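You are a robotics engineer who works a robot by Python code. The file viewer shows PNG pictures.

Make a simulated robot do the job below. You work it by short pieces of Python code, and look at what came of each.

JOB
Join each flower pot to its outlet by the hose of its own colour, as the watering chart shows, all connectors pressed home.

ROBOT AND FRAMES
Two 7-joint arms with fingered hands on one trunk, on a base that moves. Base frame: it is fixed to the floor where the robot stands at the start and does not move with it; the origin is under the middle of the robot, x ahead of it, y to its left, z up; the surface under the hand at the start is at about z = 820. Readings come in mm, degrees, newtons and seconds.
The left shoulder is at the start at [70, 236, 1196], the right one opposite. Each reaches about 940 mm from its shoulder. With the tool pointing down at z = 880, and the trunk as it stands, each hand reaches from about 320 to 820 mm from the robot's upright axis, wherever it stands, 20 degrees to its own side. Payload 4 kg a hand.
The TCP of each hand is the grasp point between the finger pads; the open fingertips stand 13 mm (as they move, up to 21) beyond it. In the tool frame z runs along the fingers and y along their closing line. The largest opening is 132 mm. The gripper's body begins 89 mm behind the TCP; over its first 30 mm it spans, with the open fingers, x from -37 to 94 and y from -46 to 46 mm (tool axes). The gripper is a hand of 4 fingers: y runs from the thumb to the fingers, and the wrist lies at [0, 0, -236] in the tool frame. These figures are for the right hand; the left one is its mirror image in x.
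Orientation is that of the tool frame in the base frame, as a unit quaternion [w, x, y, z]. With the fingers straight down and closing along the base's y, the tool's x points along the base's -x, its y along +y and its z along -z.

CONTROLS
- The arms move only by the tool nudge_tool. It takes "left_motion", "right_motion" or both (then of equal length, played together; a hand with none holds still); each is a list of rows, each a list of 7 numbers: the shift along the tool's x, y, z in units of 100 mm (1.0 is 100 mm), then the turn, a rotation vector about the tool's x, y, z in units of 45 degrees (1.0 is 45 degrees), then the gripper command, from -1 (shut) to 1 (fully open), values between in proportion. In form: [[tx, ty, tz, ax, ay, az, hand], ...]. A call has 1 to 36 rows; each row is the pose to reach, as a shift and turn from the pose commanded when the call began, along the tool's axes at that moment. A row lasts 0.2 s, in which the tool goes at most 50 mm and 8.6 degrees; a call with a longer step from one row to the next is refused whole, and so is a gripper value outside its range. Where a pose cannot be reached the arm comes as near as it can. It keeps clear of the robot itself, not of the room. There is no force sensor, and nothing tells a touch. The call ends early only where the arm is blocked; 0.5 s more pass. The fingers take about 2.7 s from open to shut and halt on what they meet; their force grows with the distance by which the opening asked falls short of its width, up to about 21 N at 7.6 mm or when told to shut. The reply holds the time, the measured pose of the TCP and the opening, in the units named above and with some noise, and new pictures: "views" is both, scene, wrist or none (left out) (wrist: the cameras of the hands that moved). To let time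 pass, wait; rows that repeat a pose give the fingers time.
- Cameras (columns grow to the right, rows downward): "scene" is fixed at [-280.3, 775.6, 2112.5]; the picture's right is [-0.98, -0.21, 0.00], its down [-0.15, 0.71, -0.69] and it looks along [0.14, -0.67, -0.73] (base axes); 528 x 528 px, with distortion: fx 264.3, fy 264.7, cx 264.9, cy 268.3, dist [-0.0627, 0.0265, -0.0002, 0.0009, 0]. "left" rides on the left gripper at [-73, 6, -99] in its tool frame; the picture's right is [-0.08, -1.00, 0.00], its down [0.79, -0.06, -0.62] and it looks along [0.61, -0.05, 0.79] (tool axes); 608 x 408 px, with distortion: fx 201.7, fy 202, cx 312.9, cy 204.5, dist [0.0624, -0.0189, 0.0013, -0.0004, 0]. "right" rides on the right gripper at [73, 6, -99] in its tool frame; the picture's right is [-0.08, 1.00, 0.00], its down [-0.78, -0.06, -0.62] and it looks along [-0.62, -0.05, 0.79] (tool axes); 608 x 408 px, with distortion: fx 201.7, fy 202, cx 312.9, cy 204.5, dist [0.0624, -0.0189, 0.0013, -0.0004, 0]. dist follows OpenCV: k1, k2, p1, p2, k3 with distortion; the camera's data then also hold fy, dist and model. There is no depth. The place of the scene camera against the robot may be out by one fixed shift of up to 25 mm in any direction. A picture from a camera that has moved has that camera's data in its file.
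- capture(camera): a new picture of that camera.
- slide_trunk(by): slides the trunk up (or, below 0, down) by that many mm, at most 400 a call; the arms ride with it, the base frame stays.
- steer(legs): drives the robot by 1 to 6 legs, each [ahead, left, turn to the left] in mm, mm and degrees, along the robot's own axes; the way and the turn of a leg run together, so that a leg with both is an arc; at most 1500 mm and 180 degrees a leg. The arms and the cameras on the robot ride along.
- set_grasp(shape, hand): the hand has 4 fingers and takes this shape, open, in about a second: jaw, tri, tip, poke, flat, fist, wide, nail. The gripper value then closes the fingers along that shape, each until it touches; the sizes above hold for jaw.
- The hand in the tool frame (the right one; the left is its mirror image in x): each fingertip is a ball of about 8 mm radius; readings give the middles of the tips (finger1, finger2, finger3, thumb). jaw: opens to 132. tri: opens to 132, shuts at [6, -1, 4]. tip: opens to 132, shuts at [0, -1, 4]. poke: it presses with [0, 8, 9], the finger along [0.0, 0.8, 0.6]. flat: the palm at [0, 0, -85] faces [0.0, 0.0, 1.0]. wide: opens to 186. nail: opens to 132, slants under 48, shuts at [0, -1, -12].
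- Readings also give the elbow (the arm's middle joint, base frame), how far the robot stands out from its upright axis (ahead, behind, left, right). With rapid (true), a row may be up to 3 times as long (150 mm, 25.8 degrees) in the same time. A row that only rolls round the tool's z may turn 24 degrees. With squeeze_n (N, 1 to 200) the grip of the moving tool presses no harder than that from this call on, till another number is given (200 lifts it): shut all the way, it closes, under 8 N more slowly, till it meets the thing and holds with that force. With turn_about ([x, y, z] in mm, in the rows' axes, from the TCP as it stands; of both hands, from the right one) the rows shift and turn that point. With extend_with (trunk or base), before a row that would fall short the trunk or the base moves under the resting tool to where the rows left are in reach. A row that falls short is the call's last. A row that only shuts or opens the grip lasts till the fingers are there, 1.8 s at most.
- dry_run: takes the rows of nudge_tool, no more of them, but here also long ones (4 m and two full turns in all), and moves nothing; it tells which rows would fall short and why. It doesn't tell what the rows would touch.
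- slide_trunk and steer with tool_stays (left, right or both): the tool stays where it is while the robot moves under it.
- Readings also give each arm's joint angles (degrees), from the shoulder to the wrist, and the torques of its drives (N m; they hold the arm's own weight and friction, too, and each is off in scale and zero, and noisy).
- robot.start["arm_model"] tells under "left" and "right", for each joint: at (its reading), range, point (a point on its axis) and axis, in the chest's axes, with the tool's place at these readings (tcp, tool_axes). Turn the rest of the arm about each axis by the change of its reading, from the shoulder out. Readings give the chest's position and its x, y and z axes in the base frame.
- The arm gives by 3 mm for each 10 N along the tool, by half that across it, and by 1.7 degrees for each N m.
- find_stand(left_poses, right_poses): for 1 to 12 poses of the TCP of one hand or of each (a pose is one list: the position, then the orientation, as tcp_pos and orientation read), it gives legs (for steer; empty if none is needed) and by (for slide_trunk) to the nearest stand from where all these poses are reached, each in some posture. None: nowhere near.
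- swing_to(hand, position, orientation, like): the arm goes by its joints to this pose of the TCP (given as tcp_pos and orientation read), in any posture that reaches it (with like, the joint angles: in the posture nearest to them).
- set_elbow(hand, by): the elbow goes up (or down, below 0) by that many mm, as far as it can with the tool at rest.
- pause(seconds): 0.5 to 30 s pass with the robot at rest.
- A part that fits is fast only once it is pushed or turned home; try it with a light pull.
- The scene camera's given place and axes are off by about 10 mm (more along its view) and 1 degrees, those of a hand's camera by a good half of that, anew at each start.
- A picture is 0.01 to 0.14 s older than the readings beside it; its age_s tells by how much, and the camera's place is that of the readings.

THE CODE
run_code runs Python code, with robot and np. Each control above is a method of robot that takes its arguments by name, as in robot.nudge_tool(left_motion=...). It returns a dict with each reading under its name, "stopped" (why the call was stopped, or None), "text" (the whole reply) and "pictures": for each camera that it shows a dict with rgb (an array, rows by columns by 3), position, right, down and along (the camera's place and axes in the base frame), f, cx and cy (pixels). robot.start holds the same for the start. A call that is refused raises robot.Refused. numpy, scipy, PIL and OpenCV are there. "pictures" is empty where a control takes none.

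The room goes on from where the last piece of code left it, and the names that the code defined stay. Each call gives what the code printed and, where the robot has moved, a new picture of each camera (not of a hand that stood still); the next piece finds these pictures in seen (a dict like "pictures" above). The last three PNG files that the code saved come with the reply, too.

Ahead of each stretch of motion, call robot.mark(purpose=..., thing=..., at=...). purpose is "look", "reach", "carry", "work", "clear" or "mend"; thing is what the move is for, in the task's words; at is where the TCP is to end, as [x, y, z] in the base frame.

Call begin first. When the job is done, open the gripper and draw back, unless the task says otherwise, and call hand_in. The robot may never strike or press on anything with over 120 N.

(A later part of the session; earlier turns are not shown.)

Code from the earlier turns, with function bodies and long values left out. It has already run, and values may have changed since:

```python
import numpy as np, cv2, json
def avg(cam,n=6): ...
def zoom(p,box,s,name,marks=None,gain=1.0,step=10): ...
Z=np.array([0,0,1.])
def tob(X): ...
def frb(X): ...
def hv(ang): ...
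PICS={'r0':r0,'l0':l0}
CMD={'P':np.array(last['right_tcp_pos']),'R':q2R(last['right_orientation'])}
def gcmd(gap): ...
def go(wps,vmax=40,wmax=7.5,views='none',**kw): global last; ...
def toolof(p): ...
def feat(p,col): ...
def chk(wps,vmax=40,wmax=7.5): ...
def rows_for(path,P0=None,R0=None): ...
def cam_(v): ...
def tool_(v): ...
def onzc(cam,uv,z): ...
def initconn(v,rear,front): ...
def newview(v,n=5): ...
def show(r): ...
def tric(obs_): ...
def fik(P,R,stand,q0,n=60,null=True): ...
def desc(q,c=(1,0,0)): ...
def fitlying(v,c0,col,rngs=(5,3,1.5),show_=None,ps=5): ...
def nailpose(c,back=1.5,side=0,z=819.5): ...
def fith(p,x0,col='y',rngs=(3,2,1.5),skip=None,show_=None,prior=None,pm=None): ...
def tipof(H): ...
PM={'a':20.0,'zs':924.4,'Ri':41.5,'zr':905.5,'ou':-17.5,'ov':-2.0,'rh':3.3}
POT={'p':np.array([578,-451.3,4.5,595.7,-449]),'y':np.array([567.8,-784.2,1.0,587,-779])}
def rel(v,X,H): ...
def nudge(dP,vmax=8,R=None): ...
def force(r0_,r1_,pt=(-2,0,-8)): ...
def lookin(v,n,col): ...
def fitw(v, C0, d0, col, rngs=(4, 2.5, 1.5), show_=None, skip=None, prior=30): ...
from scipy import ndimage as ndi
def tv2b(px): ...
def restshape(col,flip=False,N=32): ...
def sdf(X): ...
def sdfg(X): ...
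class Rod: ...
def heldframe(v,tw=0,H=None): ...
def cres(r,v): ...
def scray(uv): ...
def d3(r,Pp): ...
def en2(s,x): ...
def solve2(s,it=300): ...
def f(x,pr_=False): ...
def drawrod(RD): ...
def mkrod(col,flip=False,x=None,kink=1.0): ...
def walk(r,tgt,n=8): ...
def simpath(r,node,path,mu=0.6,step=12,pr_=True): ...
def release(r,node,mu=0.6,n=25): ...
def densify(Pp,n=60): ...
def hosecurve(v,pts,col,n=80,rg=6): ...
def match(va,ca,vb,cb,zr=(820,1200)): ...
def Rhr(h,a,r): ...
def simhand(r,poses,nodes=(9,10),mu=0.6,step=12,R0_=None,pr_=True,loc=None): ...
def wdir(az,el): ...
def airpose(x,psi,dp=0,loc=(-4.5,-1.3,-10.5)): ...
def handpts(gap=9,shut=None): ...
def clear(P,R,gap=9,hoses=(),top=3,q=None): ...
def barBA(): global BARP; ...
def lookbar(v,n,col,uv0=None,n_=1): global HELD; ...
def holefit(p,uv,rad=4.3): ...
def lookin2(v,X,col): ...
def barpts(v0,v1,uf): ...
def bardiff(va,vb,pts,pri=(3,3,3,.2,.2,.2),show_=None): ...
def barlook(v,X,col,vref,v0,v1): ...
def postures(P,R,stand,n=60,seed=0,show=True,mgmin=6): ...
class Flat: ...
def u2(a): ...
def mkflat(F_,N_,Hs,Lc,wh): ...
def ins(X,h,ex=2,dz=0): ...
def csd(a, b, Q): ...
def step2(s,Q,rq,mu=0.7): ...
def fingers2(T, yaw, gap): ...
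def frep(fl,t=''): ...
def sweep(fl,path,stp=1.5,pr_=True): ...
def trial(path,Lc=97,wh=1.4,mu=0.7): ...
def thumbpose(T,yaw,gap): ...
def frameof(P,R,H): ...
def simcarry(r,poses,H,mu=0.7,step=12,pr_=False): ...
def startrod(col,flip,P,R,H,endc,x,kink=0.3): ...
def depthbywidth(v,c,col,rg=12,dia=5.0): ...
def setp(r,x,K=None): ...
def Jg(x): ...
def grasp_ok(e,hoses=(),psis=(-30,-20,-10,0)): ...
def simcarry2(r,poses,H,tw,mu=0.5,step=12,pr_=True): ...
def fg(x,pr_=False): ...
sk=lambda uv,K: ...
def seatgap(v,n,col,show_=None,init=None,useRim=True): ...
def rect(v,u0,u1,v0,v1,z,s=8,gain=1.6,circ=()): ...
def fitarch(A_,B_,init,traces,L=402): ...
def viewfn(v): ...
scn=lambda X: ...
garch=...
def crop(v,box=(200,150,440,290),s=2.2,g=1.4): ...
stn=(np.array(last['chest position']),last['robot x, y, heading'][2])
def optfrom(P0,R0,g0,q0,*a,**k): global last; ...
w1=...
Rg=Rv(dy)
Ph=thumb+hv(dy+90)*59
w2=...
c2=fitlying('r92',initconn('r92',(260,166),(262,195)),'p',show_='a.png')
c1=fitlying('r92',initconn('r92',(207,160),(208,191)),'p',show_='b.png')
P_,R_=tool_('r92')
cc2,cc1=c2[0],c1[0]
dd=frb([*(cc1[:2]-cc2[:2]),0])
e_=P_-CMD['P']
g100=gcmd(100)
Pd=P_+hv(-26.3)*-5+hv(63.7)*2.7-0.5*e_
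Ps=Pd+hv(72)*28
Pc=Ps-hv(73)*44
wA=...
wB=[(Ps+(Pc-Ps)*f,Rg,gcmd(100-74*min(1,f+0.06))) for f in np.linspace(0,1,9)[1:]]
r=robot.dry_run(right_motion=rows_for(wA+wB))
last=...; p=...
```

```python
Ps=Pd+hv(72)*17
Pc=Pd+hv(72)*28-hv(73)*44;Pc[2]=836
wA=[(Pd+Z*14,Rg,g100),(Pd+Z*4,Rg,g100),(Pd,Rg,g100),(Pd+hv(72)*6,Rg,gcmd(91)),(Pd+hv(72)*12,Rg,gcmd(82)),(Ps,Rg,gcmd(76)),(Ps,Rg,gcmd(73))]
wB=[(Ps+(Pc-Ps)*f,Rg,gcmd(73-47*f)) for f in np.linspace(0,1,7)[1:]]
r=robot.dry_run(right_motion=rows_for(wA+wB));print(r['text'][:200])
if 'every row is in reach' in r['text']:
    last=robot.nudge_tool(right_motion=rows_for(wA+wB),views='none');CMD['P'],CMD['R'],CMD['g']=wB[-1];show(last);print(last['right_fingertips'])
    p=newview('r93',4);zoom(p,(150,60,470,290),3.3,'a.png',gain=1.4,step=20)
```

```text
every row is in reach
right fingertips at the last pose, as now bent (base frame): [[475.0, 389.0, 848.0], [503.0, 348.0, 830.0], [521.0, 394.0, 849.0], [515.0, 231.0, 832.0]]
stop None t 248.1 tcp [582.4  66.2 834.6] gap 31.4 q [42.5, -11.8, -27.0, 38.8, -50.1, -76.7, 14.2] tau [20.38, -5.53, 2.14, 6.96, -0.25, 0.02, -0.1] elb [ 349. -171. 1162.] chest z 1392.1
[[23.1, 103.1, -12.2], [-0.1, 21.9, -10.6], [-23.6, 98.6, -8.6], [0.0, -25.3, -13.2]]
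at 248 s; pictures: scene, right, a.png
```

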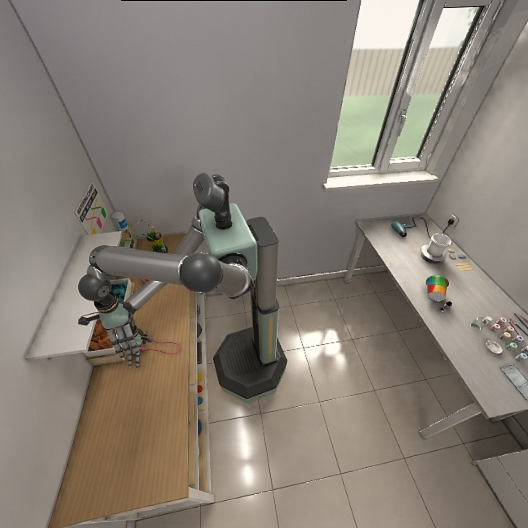

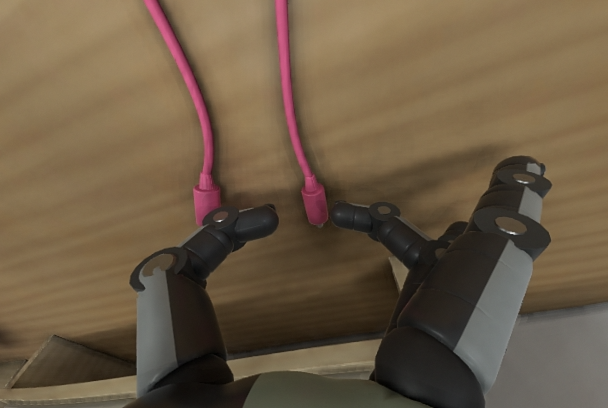

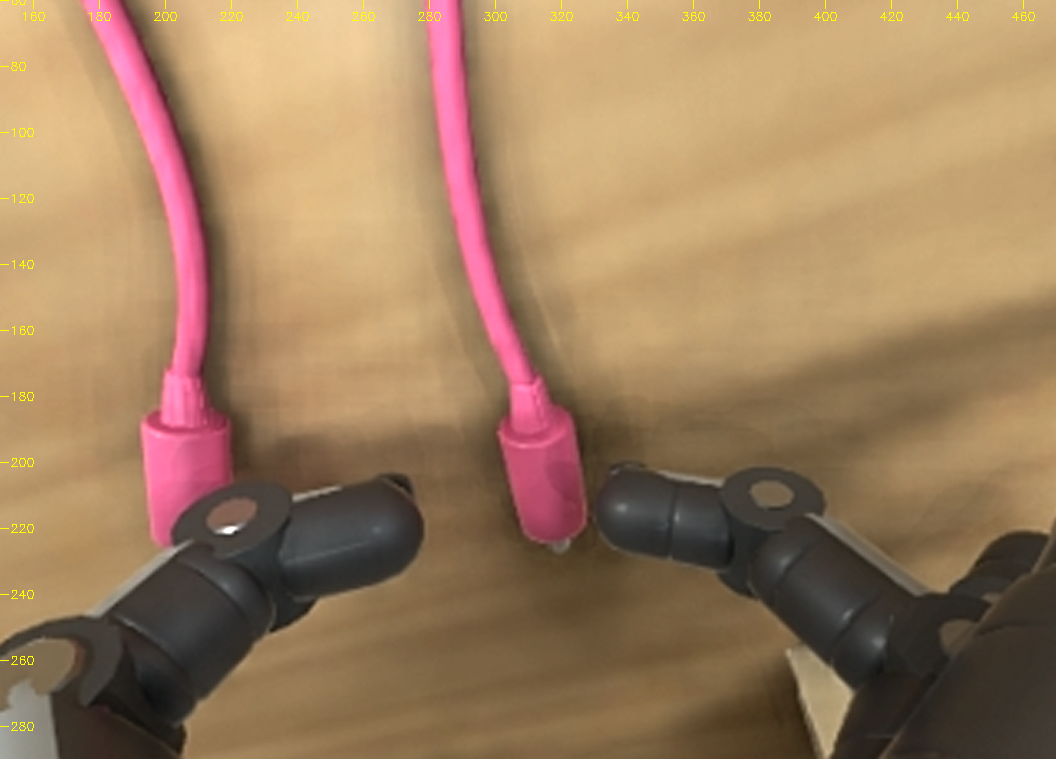

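```python
p=newview('r93',4)
c2=fitlying('r93',initconn('r93',(312,189),(317,222)),'p',show_='a.png',rngs=(4,2.5,1.5));print(c2)
x2=fitw('r93',np.r_[c2[0][:2],827.2],[c2[0][2],0],'p',prior=np.array([5,5,0.7,10,10]))
P_,R_=tool_('r93');print(tob(P_),tob(P_-CMD['P']),'loc',R_.T@(frb([*c2[0][:2],827.2])-P_))
print('p1 now',tob(onzc(cam_('r93'),(206,188),829.)))
Pn,Rn=nailpose(c2[0],back=4.5,side=-0.5,z=817.6);print(tob(Pn),Rn.T@(frb([*c2[0][:2],827.2])-Pn),Rn.T@(frb([560.5,2.4,829])-Pn))
r=robot.dry_run(right_motion=rows_for([(Pn,Rn,gcmd(26))]));print(r['text'][:200])
```

```text
(array([587.07,  69.82, -12.5 ,  -3.49,   0.14]), 32, 0.17)
free [585.81  70.3  829.55 -12.09  -1.76] sd [0.36 0.14 0.46 0.2  0.42] [28 13  8  9  6  9] rms 0.80
[580.58  65.82 835.61] [ 0.82  1.09 -0.39] loc [-5.06  5.67  8.43]
p1 now [549.93  10.93 829.  ]
[583.1   72.75 817.6 ] [-4.5 -2.  -9.6] [  6.84 -73.57 -11.4 ]
every row is in reach
right fingertips at the last pose, as now bent (base frame): [[467.0, 396.0, 830.0], [505.0, 321.0, 829.0], [513.0, 400.0, 826.0], [514.0, 275.0, 831.0]]
at 248 s; pictures: scene, a.png
```

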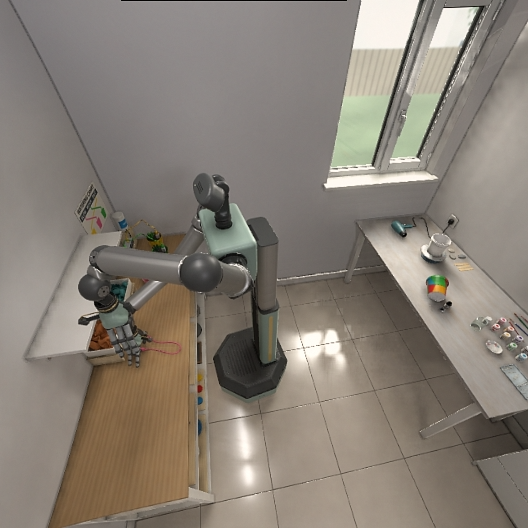

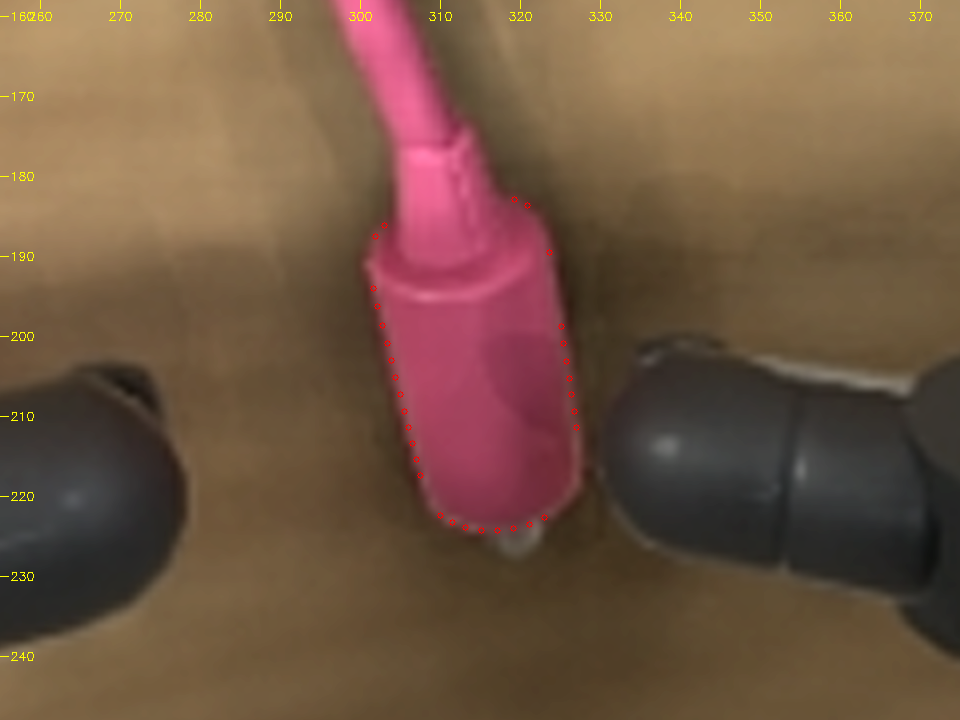

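```python
cc=np.array([586.7,70.0,-12.3,0]);Pn,Rn=nailpose(cc,back=4.5,side=0.5,z=818.2);Pn=Pn-0.4*frb([0.82,1.09,0])
r_free=last
go([(Pn+Z*8,Rn,gcmd(26)),(Pn,Rn,gcmd(26))],vmax=8);print(last['right_fingertips']);force(r_free,last)
p=newview('r94',4);H=fith(p,[-4.5,-1,-9.5,181,0],col='p',show_='a.png',rngs=(4,2.5,1.5));zoom(p,(230,160,390,270),6,'b.png',gain=1.4,step=20)
```

```text
stop None t 249.2 tcp [585.6  70.7 818.3] gap 26.7 q [45.4, -12.8, -31.3, 31.3, -45.1, -71.0, 6.8] tau [20.55, -5.85, 1.69, 7.17, -0.2, 0.07, -0.13] elb [ 358. -160. 1176.] chest z 1392.1
  err [ 3.42 -0.84  0.1 ] [-0.29 -0.15  0.04]
[[23.1, 103.1, -12.2], [-0.4, 20.5, -10.9], [-23.0, 100.8, -10.3], [0.3, -22.5, -12.5]]
force on hand [-0.2 -0.3 -0.1]
held [ -1.98  -0.16 -10.7  178.18  -0.09] sd [0.36 0.06 0.36 0.35 0.18] tip [-24.18  -0.19  -9.99] n [28 13  8  8  6  9] rms 0.64
at 249 s; pictures: scene, right, a.png, b.png
```

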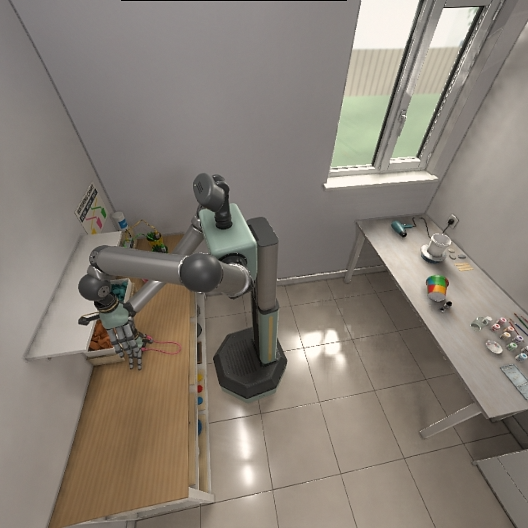

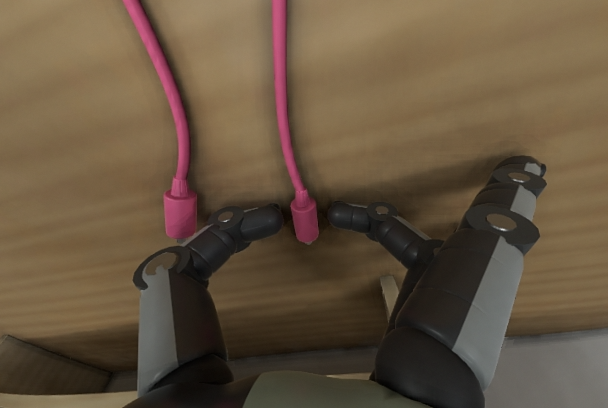

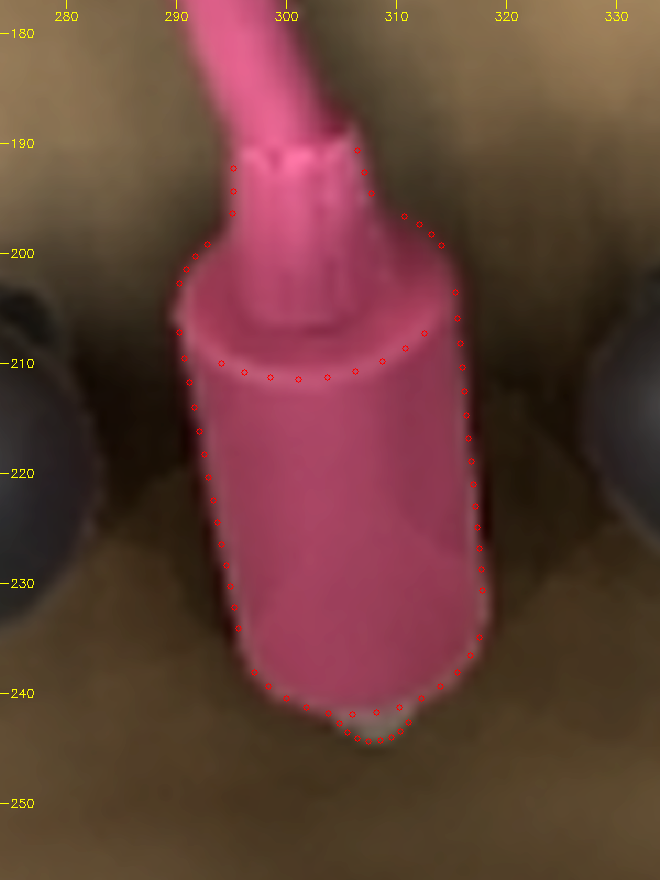

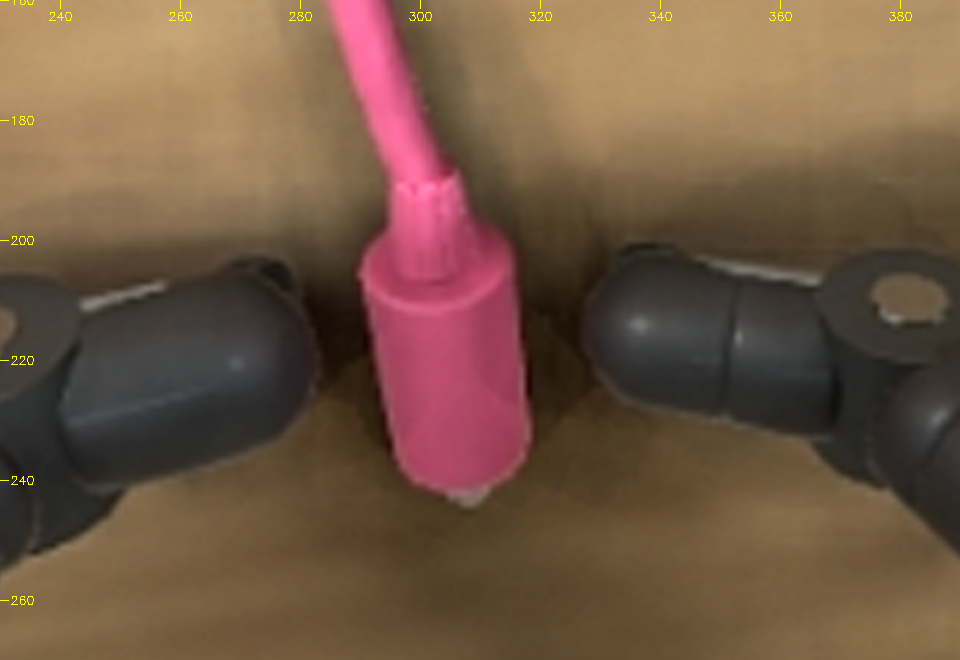

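```python
Pg=CMD['P']-hv(-12.3)*1.8-Z*0.8
rows=rows_for([(Pg,Rn,gcmd(24)),(Pg,Rn,-1),(Pg,Rn,-1),(Pg,Rn,-1)])
last=robot.nudge_tool(right_motion=rows,views='none');CMD['P'],CMD['g']=Pg,-1;show(last);print(last['right_fingertips']);force(r_free,last)
p=newview('r95',4);H=fith(p,[-3.5,-0.3,-10.5,180,0],col='p',show_='a.png',rngs=(3,2,1.5),prior=[3,3,3,5,5])
```

```text
stop None t 251.4 tcp [584.2  74.1 820. ] gap 8.7 q [44.8, -12.5, -31.0, 32.8, -45.9, -70.8, 7.5] tau [16.05, -1.2, 1.08, 4.22, -0.33, -1.08, -0.03] elb [ 356. -163. 1172.] chest z 1391.8
[[22.8, 92.4, -4.6], [0.1, 11.1, -11.4], [-24.0, 92.9, -3.5], [0.1, -14.4, -13.4]]
force on hand [1.  4.6 5.1]
held [ -4.3   -0.82 -11.26 179.33   0.16] sd [0.43 0.08 0.43 0.42 0.21] tip [-26.51  -0.75 -11.  ] n [12 13  8  9  6  9] rms 0.76
at 251 s; pictures: scene, right, a.png
```

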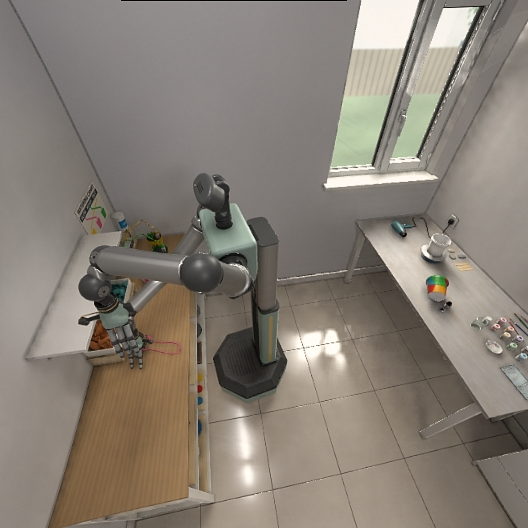

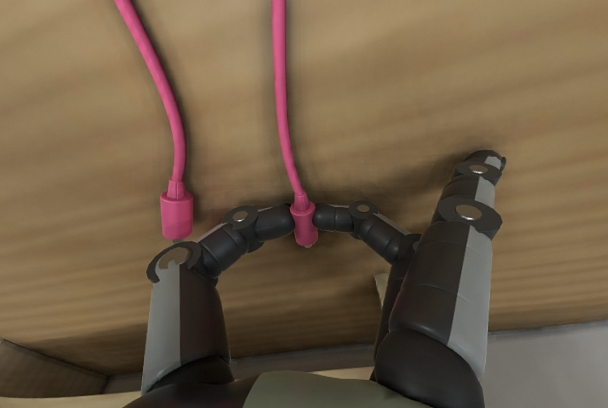

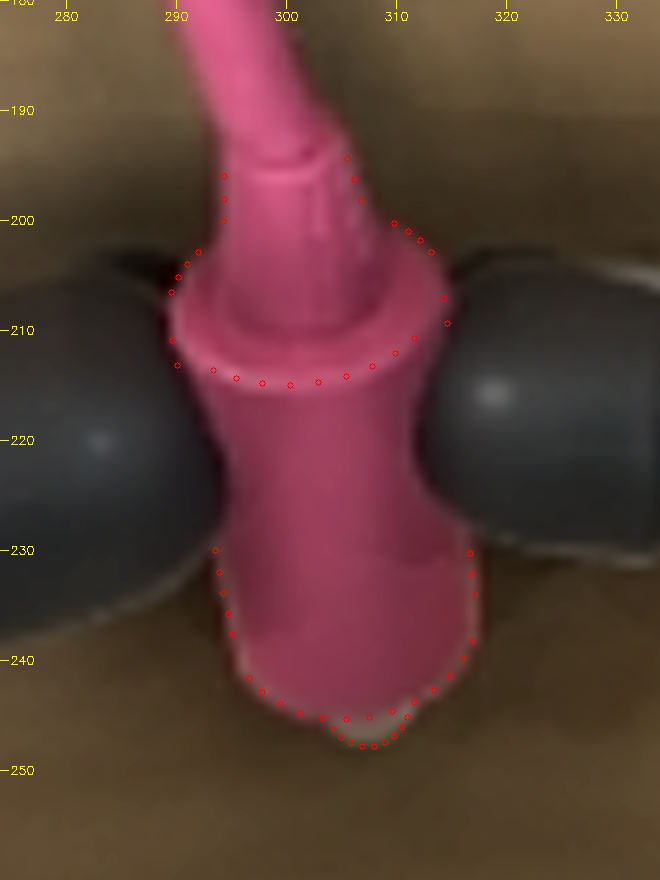

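```python
HELD=H.copy()
XP=frb([*POT['p'][:2],PM['zs']])
for h in (0,5,10):
    Pt,Rt=ins(XP,h,3,20);q,e,mg,J=fik(Pt,Rt,stn,[-21,-2,26,95,-5,16,97]);print(h,desc(q),round(mg));print('  ',clear(Pt-Z*30,Rt,30,[garch],4,q))
    Pl=frb([489,-387,1062]);q,e,mg,J=fik(Pl,Rt,stn,[-30,-2,26,120,-5,0,97]);print(h,desc(q),round(mg))
Pt,Rt=ins(XP,8,3,20);Pl=frb([489,-387,1062])
w1=[(CMD['P']+Z*9,Rn,-1),(CMD['P']+Z*18+frb([-1,-2,0]),Rn,-1),(CMD['P']+Z*36+frb([-5,-10,0]),Rn,-1)]
q=fik(*w1[-1][:2],stn,np.array(last['right_joint angles']),null=False)[0]
w2,Q=optfrom(w1[-1][0],Rn,-1,q,[(555,-20,915),(522,-150,985),(498,-295,1045)],Pl,Rt,[-32,15,10,125,-10,-5,100],N=18,wp=0.08)
for (P,R,g),q in zip(w2,Q): print(tob(P).round(),clear(P,R,9,[garch],2,q))
chk(w1+w2,30);
```

```text
0 [-24.   5.  28.  99. -14.  13. 103.] tcp [ 587. -451.  970.] z az -0 el -0 pin az 111 el -90 elbow [  17. -361. 1066.] j5 [ 274. -447.  989.] j6 [ 350. -451.  971.] 28
   [('psock', 13, [0, 22, -12]), ('gpot', 18, [-23, 103, -12]), ('pplant', 21, [0, -24, -13]), ('ppot', 26, [0, -50, -28])]
0 [-46.   3.  19. 128.  -1.   7. 105.] tcp [ 489. -385. 1061.] z az -0 el -0 pin az 111 el -90 elbow [-100. -360. 1131.] j5 [ 174. -383. 1071.] j6 [ 252. -385. 1062.] 16
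5 [-22.   5.  33.  97. -25.  15. 101.] tcp [ 587. -450.  970.] z az 5 el -0 pin az 117 el -90 elbow [  27. -362. 1063.] j5 [ 275. -474.  991.] j6 [ 351. -471.  971.] 28
   [('psock', 13, [0, 22, -12]), ('pplant', 19, [0, 22, -12]), ('gpot', 22, [-23, 103, -12]), ('ppot', 27, [0, 47, -26])]
5 [-44.  -1.  27. 127. -16.   8. 106.] tcp [ 489. -385. 1061.] z az 5 el -0 pin az 117 el -90 elbow [ -94. -341. 1121.] j5 [ 175. -409. 1073.] j6 [ 253. -406. 1062.] 17
10 [-20.   7.  37.  94. -34.  16. 100.] tcp [ 587. -450.  970.] z az 10 el -0 pin az 122 el -90 elbow [  38. -371. 1062.] j5 [ 279. -500.  993.] j6 [ 354. -491.  971.] 30
   [('psock', 13, [0, 22, -12]), ('pplant', 17, [0, 22, -12]), ('ppot', 26, [0, 47, -26]), ('gpot', 27, [-23, 95, -22])]
10 [-40.  -3.  35. 125. -28.  10. 107.] tcp [ 489. -385. 1061.] z az 10 el -0 pin az 122 el -90 elbow [ -81. -332. 1110.] j5 [ 179. -436. 1076.] j6 [ 256. -426. 1062.] 19
[ 34.  -9. -19.  57. -62. -82.  21.] tcp [574.  47. 864.] z az 63 el -83 pin az -19 el 1 elbow [ 322. -196. 1125.] j5 [ 565.  -56. 1102.] j6 [ 562.   23. 1099.] y [0.3 0.9 0.1]
[ 26.  -7. -13.  71. -66. -82.  27.] tcp [569.  28. 878.] z az 59 el -77 pin az -26 el 1 elbow [ 287. -217. 1096.] j5 [ 543.  -98. 1103.] j6 [ 541.  -20. 1108.] y [0.4 0.9 0.2]
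[ 19.  -5.  -9.  83. -69. -79.  32.] tcp [562.   8. 892.] z az 57 el -70 pin az -33 el 0 elbow [ 252. -233. 1075.] j5 [ 517. -139. 1105.] j6 [ 518.  -61. 1114.] y [0.5 0.8 0.3]
[ 12.  -4.  -4.  93. -70. -75.  37.] tcp [556. -12. 907.] z az 56 el -63 pin az -40 el -3 elbow [ 220. -249. 1061.] j5 [ 489. -178. 1106.] j6 [ 495. -101. 1117.] y [0.6 0.7 0.5]
[  7.  -3.  -0. 101. -70. -69.  41.] tcp [549. -36. 921.] z az 54 el -57 pin az -47 el -7 elbow [ 188. -265. 1051.] j5 [ 460. -217. 1107.] j6 [ 472. -141. 1119.] y [0.7 0.5 0.5]
[  1.  -2.   4. 108. -69. -63.  46.] tcp [543. -64. 937.] z az 51 el -51 pin az -53 el -11 elbow [ 156. -282. 1046.] j5 [ 430. -256. 1108.] j6 [ 449. -181. 1120.] y [0.7 0.4 0.6]
[ -5.  -0.   9. 115. -68. -55.  50.] tcp [536. -93. 952.] z az 48 el -45 pin az -59 el -16 elbow [ 125. -298. 1044.] j5 [ 399. -291. 1110.] j6 [ 425. -218. 1119.] y [0.7 0.2 0.6]
[-10.   1.  13. 120. -66. -48.  55.] tcp [ 528. -122.  968.] z az 46 el -40 pin az -64 el -22 elbow [  93. -313. 1045.] j5 [ 367. -322. 1112.] j6 [ 401. -252. 1119.] y [0.7 0.1 0.7]
[-15.   2.  18. 124. -63. -40.  59.] tcp [ 521. -151.  984.] z az 43 el -35 pin az -69 el -28 elbow [  63. -325. 1050.] j5 [ 337. -350. 1113.] j6 [ 378. -283. 1118.] y [ 0.7 -0.1  0.7]
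[-20.   2.  22. 126. -60. -33.  64.] tcp [ 516. -183.  997.] z az 39 el -30 pin az -74 el -34 elbow [  35. -337. 1057.] j5 [ 308. -374. 1114.] j6 [ 357. -312. 1115.] y [ 0.7 -0.3  0.7]
[-25.   3.  26. 128. -56. -25.  69.] tcp [ 510. -215. 1011.] z az 36 el -26 pin az -78 el -40 elbow [   8. -346. 1066.] j5 [ 282. -395. 1115.] j6 [ 337. -340. 1113.] y [ 0.7 -0.4  0.6]
[-29.   3.  29. 129. -52. -19.  74.] tcp [ 505. -248. 1024.] z az 32 el -21 pin az -83 el -47 elbow [ -16. -352. 1077.] j5 [ 257. -413. 1115.] j6 [ 318. -364. 1110.] y [ 0.6 -0.5  0.6]
[-33.   3.  32. 130. -48. -12.  80.] tcp [ 501. -279. 1037.] z az 28 el -17 pin az -87 el -54 elbow [ -36. -356. 1087.] j5 [ 235. -426. 1115.] j6 [ 301. -384. 1107.] y [ 0.5 -0.7  0.5]
[-36.   2.  33. 130. -43.  -7.  85.] tcp [ 497. -305. 1046.] z az 24 el -13 pin az -91 el -61 elbow [ -53. -355. 1096.] j5 [ 217. -434. 1111.] j6 [ 287. -399. 1101.] y [ 0.5 -0.8  0.4]
[-38.   1.  34. 129. -39.  -2.  90.] tcp [ 494. -327. 1050.] z az 20 el -10 pin az -95 el -68 elbow [ -66. -352. 1103.] j5 [ 203. -436. 1102.] j6 [ 276. -408. 1091.] y [ 0.4 -0.9  0.3]
[-40.  -0.  34. 128. -34.   2.  96.] tcp [ 492. -347. 1054.] z az 17 el -7 pin az -100 el -75 elbow [ -75. -346. 1108.] j5 [ 193. -435. 1093.] j6 [ 267. -414. 1081.] y [ 0.3 -0.9  0.2]
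[-41.  -1.  33. 127. -29.   6. 101.] tcp [ 491. -367. 1058.] z az 12 el -3 pin az -105 el -83 elbow [ -81. -340. 1112.] j5 [ 184. -432. 1084.] j6 [ 260. -418. 1071.] y [ 0.2 -1.   0.1]
[-41.  -2.  33. 125. -24.  10. 107.] tcp [ 488. -388. 1061.] z az 8 el -0 pin az 120 el -90 elbow [ -86. -333. 1114.] j5 [ 177. -428. 1075.] j6 [ 254. -421. 1062.] err 0.0
[575.  46. 866.] [('bench', 42, [23, 78, 4]), ('bins', 43, [-23, 103, -12])]
[570.  26. 879.] [('bins', 40, [-23, 103, -12]), ('bench', 61, [0, -36, -20])]
[563.   7. 894.] [('bins', 39, [-23, 103, -12]), ('bench', 70, [0, -36, -20])]
[556. -13. 908.] [('bins', 42, [-23, 103, -12]), ('bench', 80, [0, -36, -20])]
[550. -37. 923.] [('bins', 54, [-23, 103, -12]), ('bench', 90, [0, -36, -20])]
[544. -65. 938.] [('bins', 64, [-23, 78, 4]), ('bench', 102, [0, -36, -20])]
[536. -94. 954.] [('bins', 78, [-23, 78, 4]), ('bench', 114, [0, -36, -20])]
[ 529. -123.  969.] [('bins', 94, [-23, 78, 4]), ('bench', 128, [0, -36, -20])]
[ 522. -152.  985.] [('bins', 110, [-23, 78, 4]), ('shelf', 130, [23, 103, -12])]
[ 516. -183.  998.] [('shelf', 120, [23, 103, -12]), ('bins', 124, [-23, 78, 4])]
[ 511. -216. 1011.] [('shelf', 113, [23, 103, -12]), ('bins', 138, [-23, 78, 4])]
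[ 505. -248. 1025.] [('shelf', 110, [23, 103, -12]), ('bins', 151, [-23, 78, 4])]
[ 501. -279. 1038.] [('shelf', 111, [23, 103, -12]), ('ppot', 151, [-23, 78, 4])]
[ 497. -305. 1046.] [('shelf', 118, [23, 103, -12]), ('pplant', 144, [-23, 78, 4])]
[ 494. -327. 1050.] [('shelf', 129, [23, 103, -12]), ('psock', 134, [-23, 78, 4])]
[ 492. -347. 1054.] [('hose0', 119, [-23, 103, -12]), ('psock', 127, [-23, 78, 4])]
[ 491. -367. 1058.] [('hose0', 104, [-23, 103, -12]), ('psock', 124, [-23, 78, 4])]
24 rows: every row is in reach
at 251 s; pictures: scene
```

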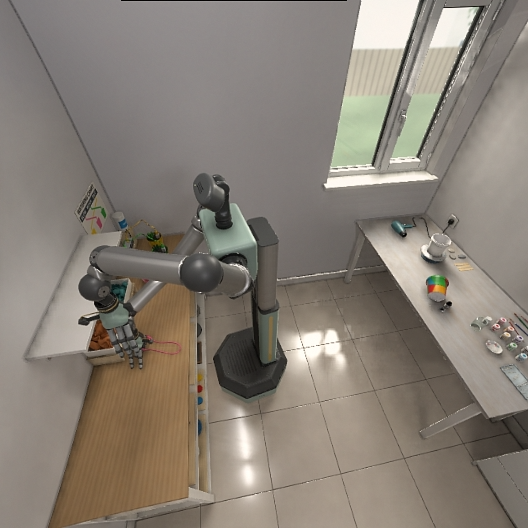

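```python
robot.mark(purpose='carry',thing='pink hose connector to the pink pot',at=[float(x) for x in Pt])
go(w1+w2,vmax=28)
p=newview('r96',3);H=fith(p,HELD,col='p',rngs=(3,2,1.5),prior=[3,3,3,5,5]);zoom(p,(0,0,608,408),1.8,'a.png',gain=1.3,step=40)
l_=avg('left',4);PICS['l96']=l_;zoom(l_,(468,0,608,200),5,'b.png',gain=1.2,step=20)
```

```text
stop None t 257.6 tcp [ 489.2 -385.3 1062.8] gap 8.2 q [-43.4, 0.3, 29.2, 125.9, -18.9, 10.2, 108.1] tau [-2.74, 4.37, 3.09, 7.92, 0.32, 0.86, -0.1] elb [ -91. -352. 1121.] chest z 1393.1
  err [0.2  1.65 0.8 ] [ 0.15 -0.16 -0.06]
held [ -5.23  -0.76  -9.16 182.07   1.14] sd [0.44 0.08 0.45 0.47 0.21] tip [-27.42  -0.32  -9.96] n [ 9 13  7  9  6  9] rms 0.77
at 260 s; pictures: scene, right, a.png, b.png
```

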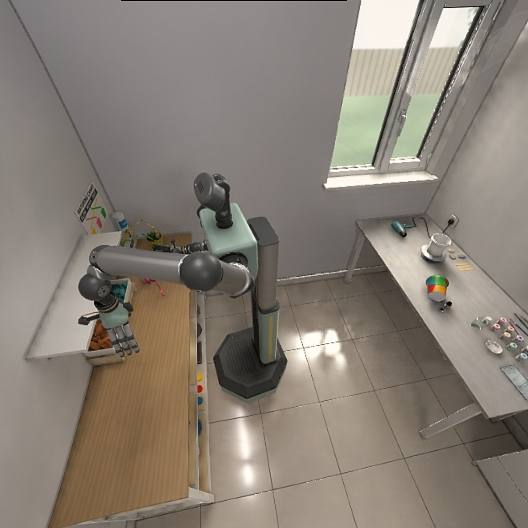

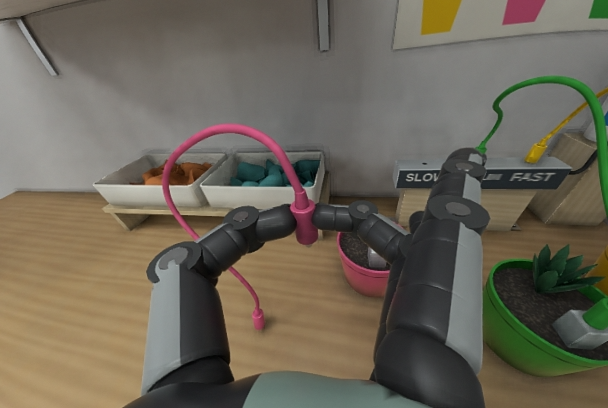

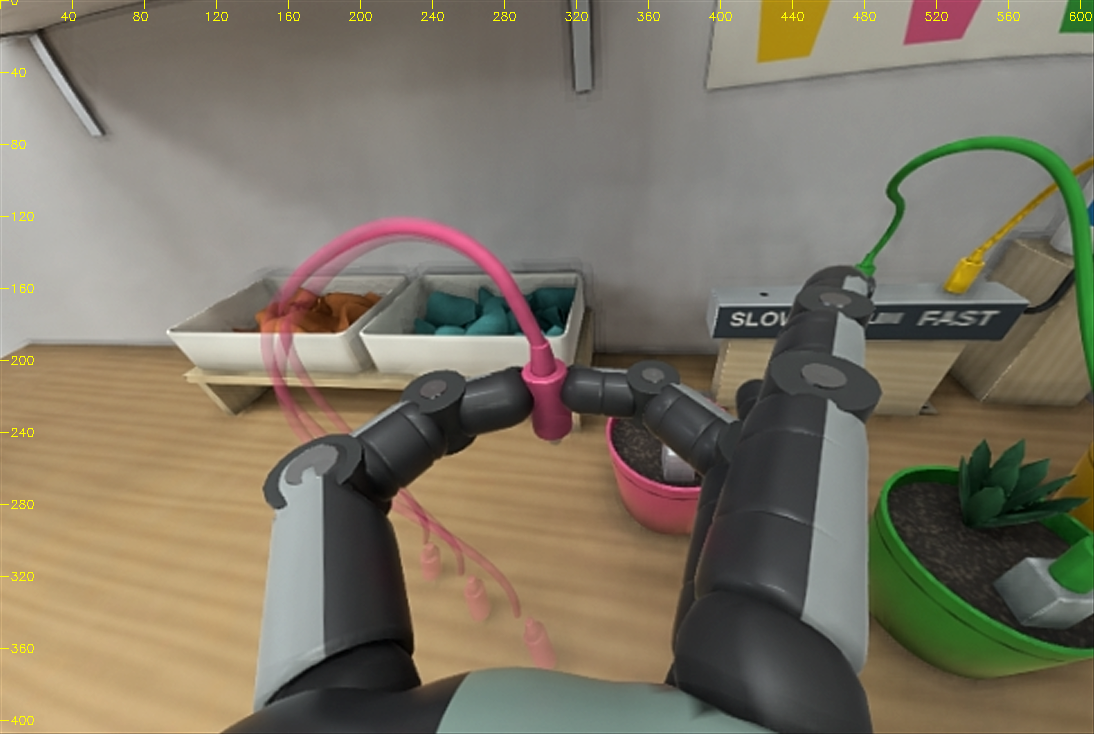

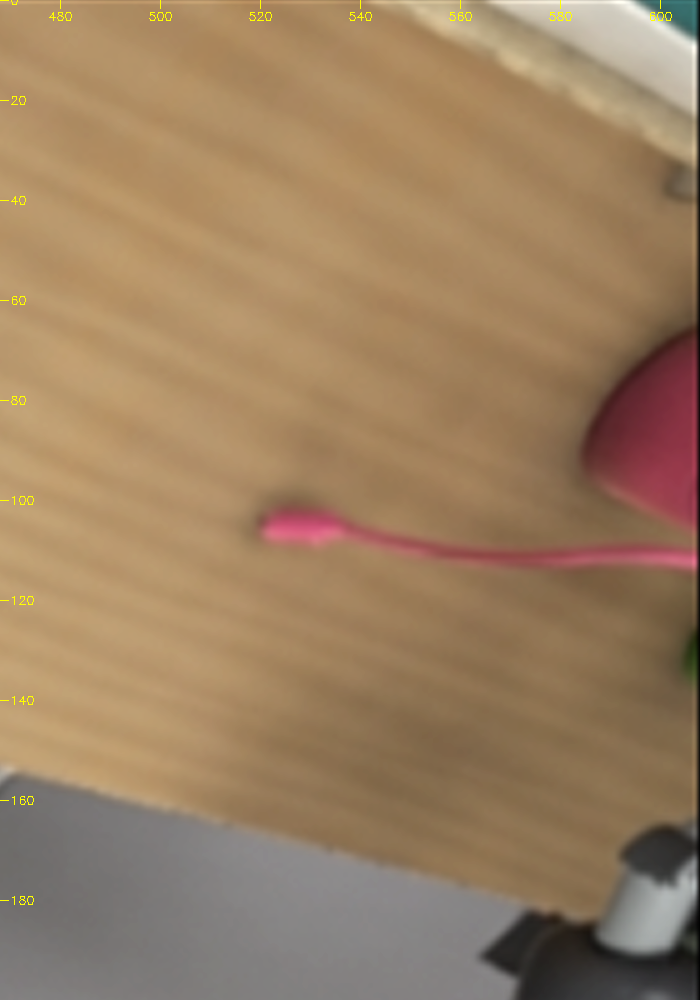

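```python
p=newview('r96',3);l_=avg('left',4);PICS['l96']=l_
zoom(p,(220,270,320,370),9,'a.png',gain=1.4,step=10);zoom(l_,(505,85,565,125),14,'b.png',gain=1.2,step=10)
def blobc(p,box,col='p',th=25):
    F=feat(p,col)[box[1]:box[3],box[0]:box[2]];F=ndi.grey_opening(F-np.median(F),size=(5,5));m=F>max(th*0.5,F.max()*0.5);yy,xx=np.nonzero(m);return np.array([xx.mean()+box[0],yy.mean()+box[1]])
a_=blobc(p,(235,295,300,360));b_=blobc(l_,(510,92,545,118));print(a_,b_)
X_,res=tric([('r96',a_),(l_,b_)]);print(tob(X_),res)
```

```text
[261.52 321.02] [530.32 108.1 ]
[ 500.21 -294.78  841.44] [0.6, 0.6]
at 261 s; pictures: a.png, b.png
```

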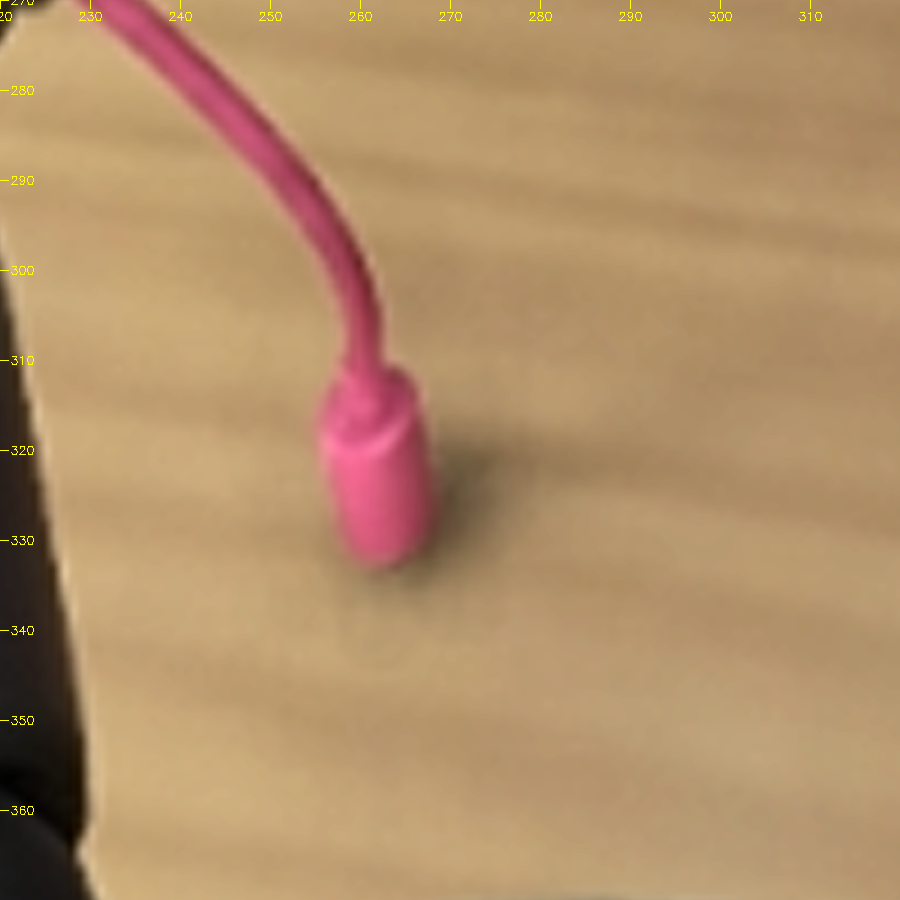

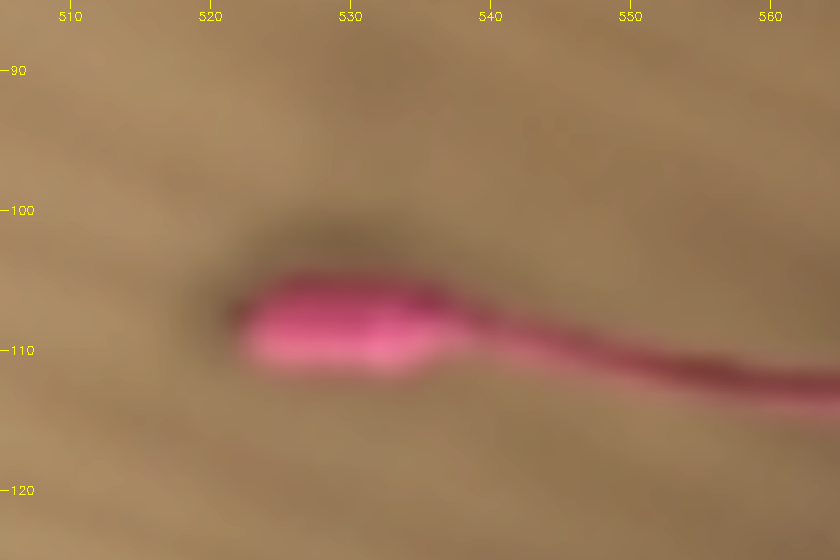

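```python
HELD=H.copy()
w=[(frb([491,-387,1025]),Rt,-1),(frb([497,-392,992]),Rt,-1),(frb([520,-408,977]),Rt,-1),(frb([555,-431,973]),Rt,-1),(Pt-frb([10,-5,-1]),Rt,-1),(Pt,Rt,-1)]
for P,R,g in w: print(tob(P).round(),clear(P,R,9,[garch],2))
go(w,vmax=20)
d=lookin('r97','p','p');zoom(PICS['r97'],(0,0,608,408),1.8,'a.png',gain=1.3,step=40)
l_=avg('left',4);PICS['l97']=l_;zoom(l_,(468,0,608,200),5,'c.png',gain=1.2,step=20)
```

```text
[ 491. -387. 1025.] [('psock', 91, [-23, 78, 4]), ('hose0', 92, [23, 103, -12])]
[ 497. -392.  992.] [('ppot', 63, [-23, 78, 4]), ('psock', 64, [-23, 78, 4])]
[ 520. -408.  977.] [('psock', 41, [-23, 78, 4]), ('ppot', 44, [-23, 78, 4])]
[ 555. -431.  973.] [('ppot', 37, [-23, 78, 4]), ('psock', 41, [-23, 73, -8])]
[ 577. -446.  972.] [('ppot', 37, [-23, 73, -8]), ('psock', 40, [0, 18, -14])]
[ 587. -451.  971.] [('pplant', 33, [0, 11, -12]), ('ppot', 36, [-23, 67, -19])]
stop None t 263.7 tcp [ 586.9 -453.1  970.7] gap 8.0 q [-24.7, 11.3, 28.5, 96.4, -20.0, 17.6, 106.5] tau [1.84, 8.33, 4.21, 8.49, 0.33, 0.81, -0.12] elb [  23. -399. 1074.] chest z 1392.7
  err [-0.41 -1.64 -0.1 ] [ 0.19  0.17 -0.37]
held [ -5.18  -0.8   -9.36 183.46   1.64] sd [0.32 0.09 0.32 0.49 0.36] tip [-27.34  -0.16 -10.69] n [5 8 7 0 6 9] rms 0.71
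view err [-0.28 -0.91 -0.39  0.    0.01  0.47] [14 12 25] rms 0.72
hole - tip [  1.93   0.57 -18.37]
at 265 s; pictures: scene, right, b.png, a.png, c.png
```

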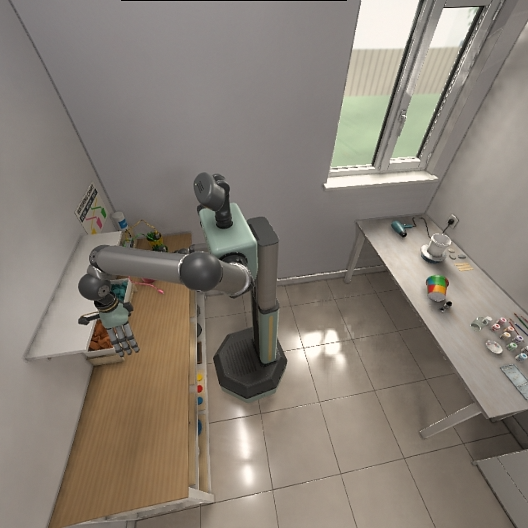

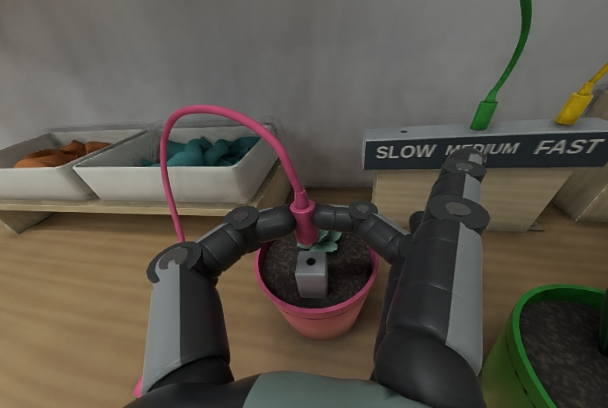

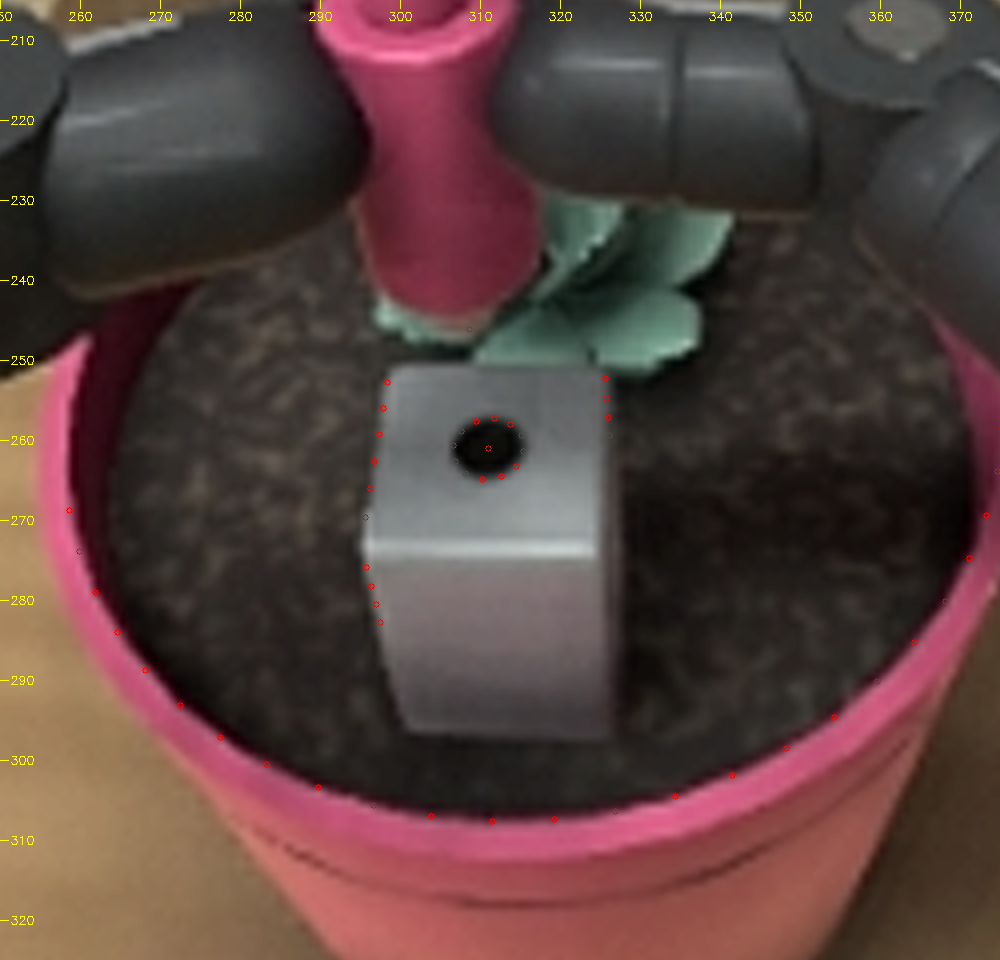

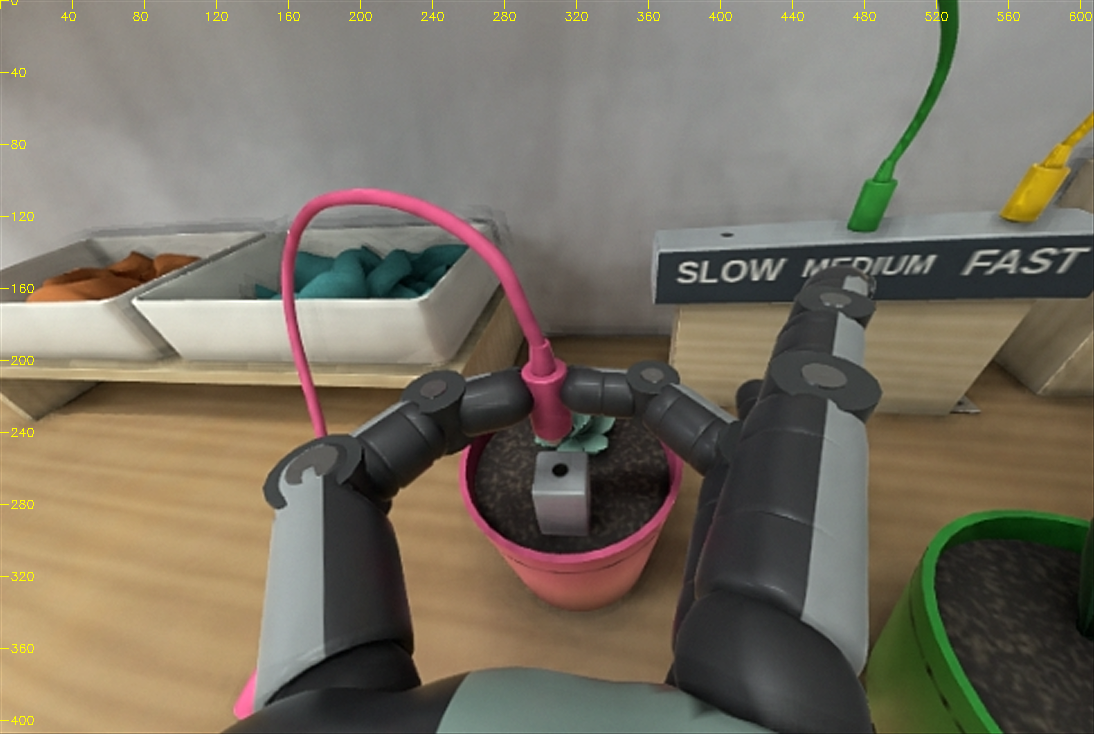

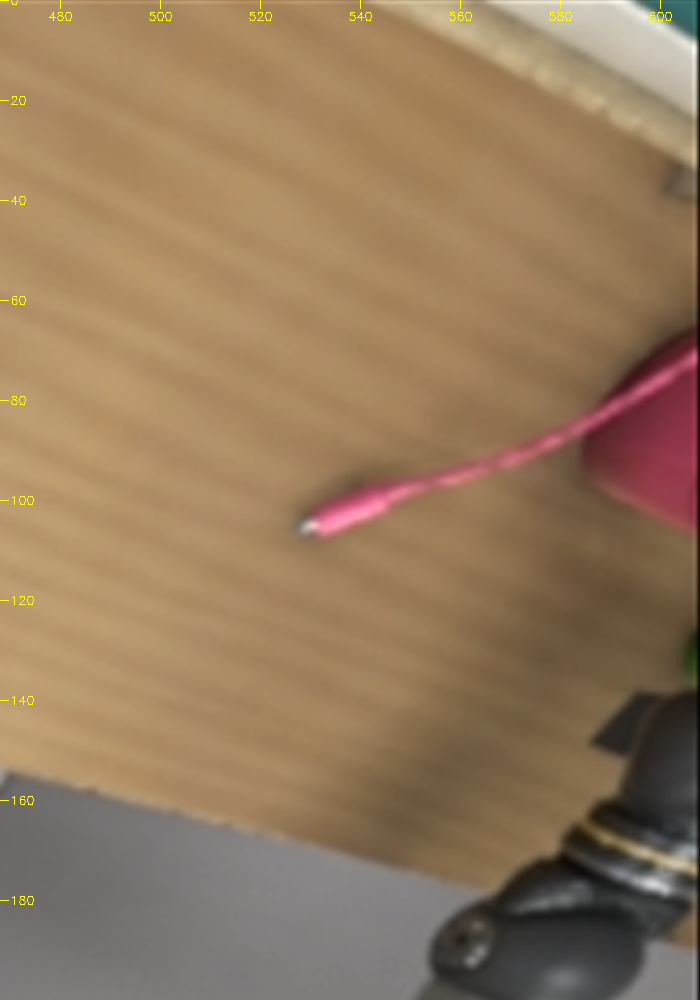

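```python
robot.mark(purpose='work',thing='press pink connector into the pink pot',at=[float(x) for x in CMD['P']-Z*28])
nudge(frb([0.9,0.2,-12.8]),vmax=7);r_free=last
d=lookin('r98','p','p');print('pose-cmd',tob(toolof(PICS['r98'])[0]-CMD['P']))
p=newview('r98b',4);zoom(p,(285,225,335,275),18,'a.png',gain=1.8)
```

```text
stop None t 265.6 tcp [ 589.3 -451.4  957.5] gap 8.0 q [-23.7, 11.3, 27.8, 93.4, -19.8, 19.8, 105.1] tau [2.04, 8.49, 3.75, 7.76, 0.26, 0.97, -0.11] elb [  29. -397. 1075.] chest z 1392.7
  err [ 1.06 -0.14 -0.5 ] [ 0.14 -0.24 -0.24]
held [ -5.01  -0.79  -9.36 183.1    1.23] sd [0.32 0.09 0.34 0.51 0.34] tip [-27.18  -0.32 -10.57] n [4 8 7 0 6 9] rms 0.65
view err [-0.09  0.41 -1.77  0.02  0.02  0.64] [11  6 23] rms 1.10
hole - tip [ 0.49  0.02 -5.11]
pose-cmd [-0.01  0.18  0.21]
at 266 s; pictures: scene, right, b.png, a.png
```

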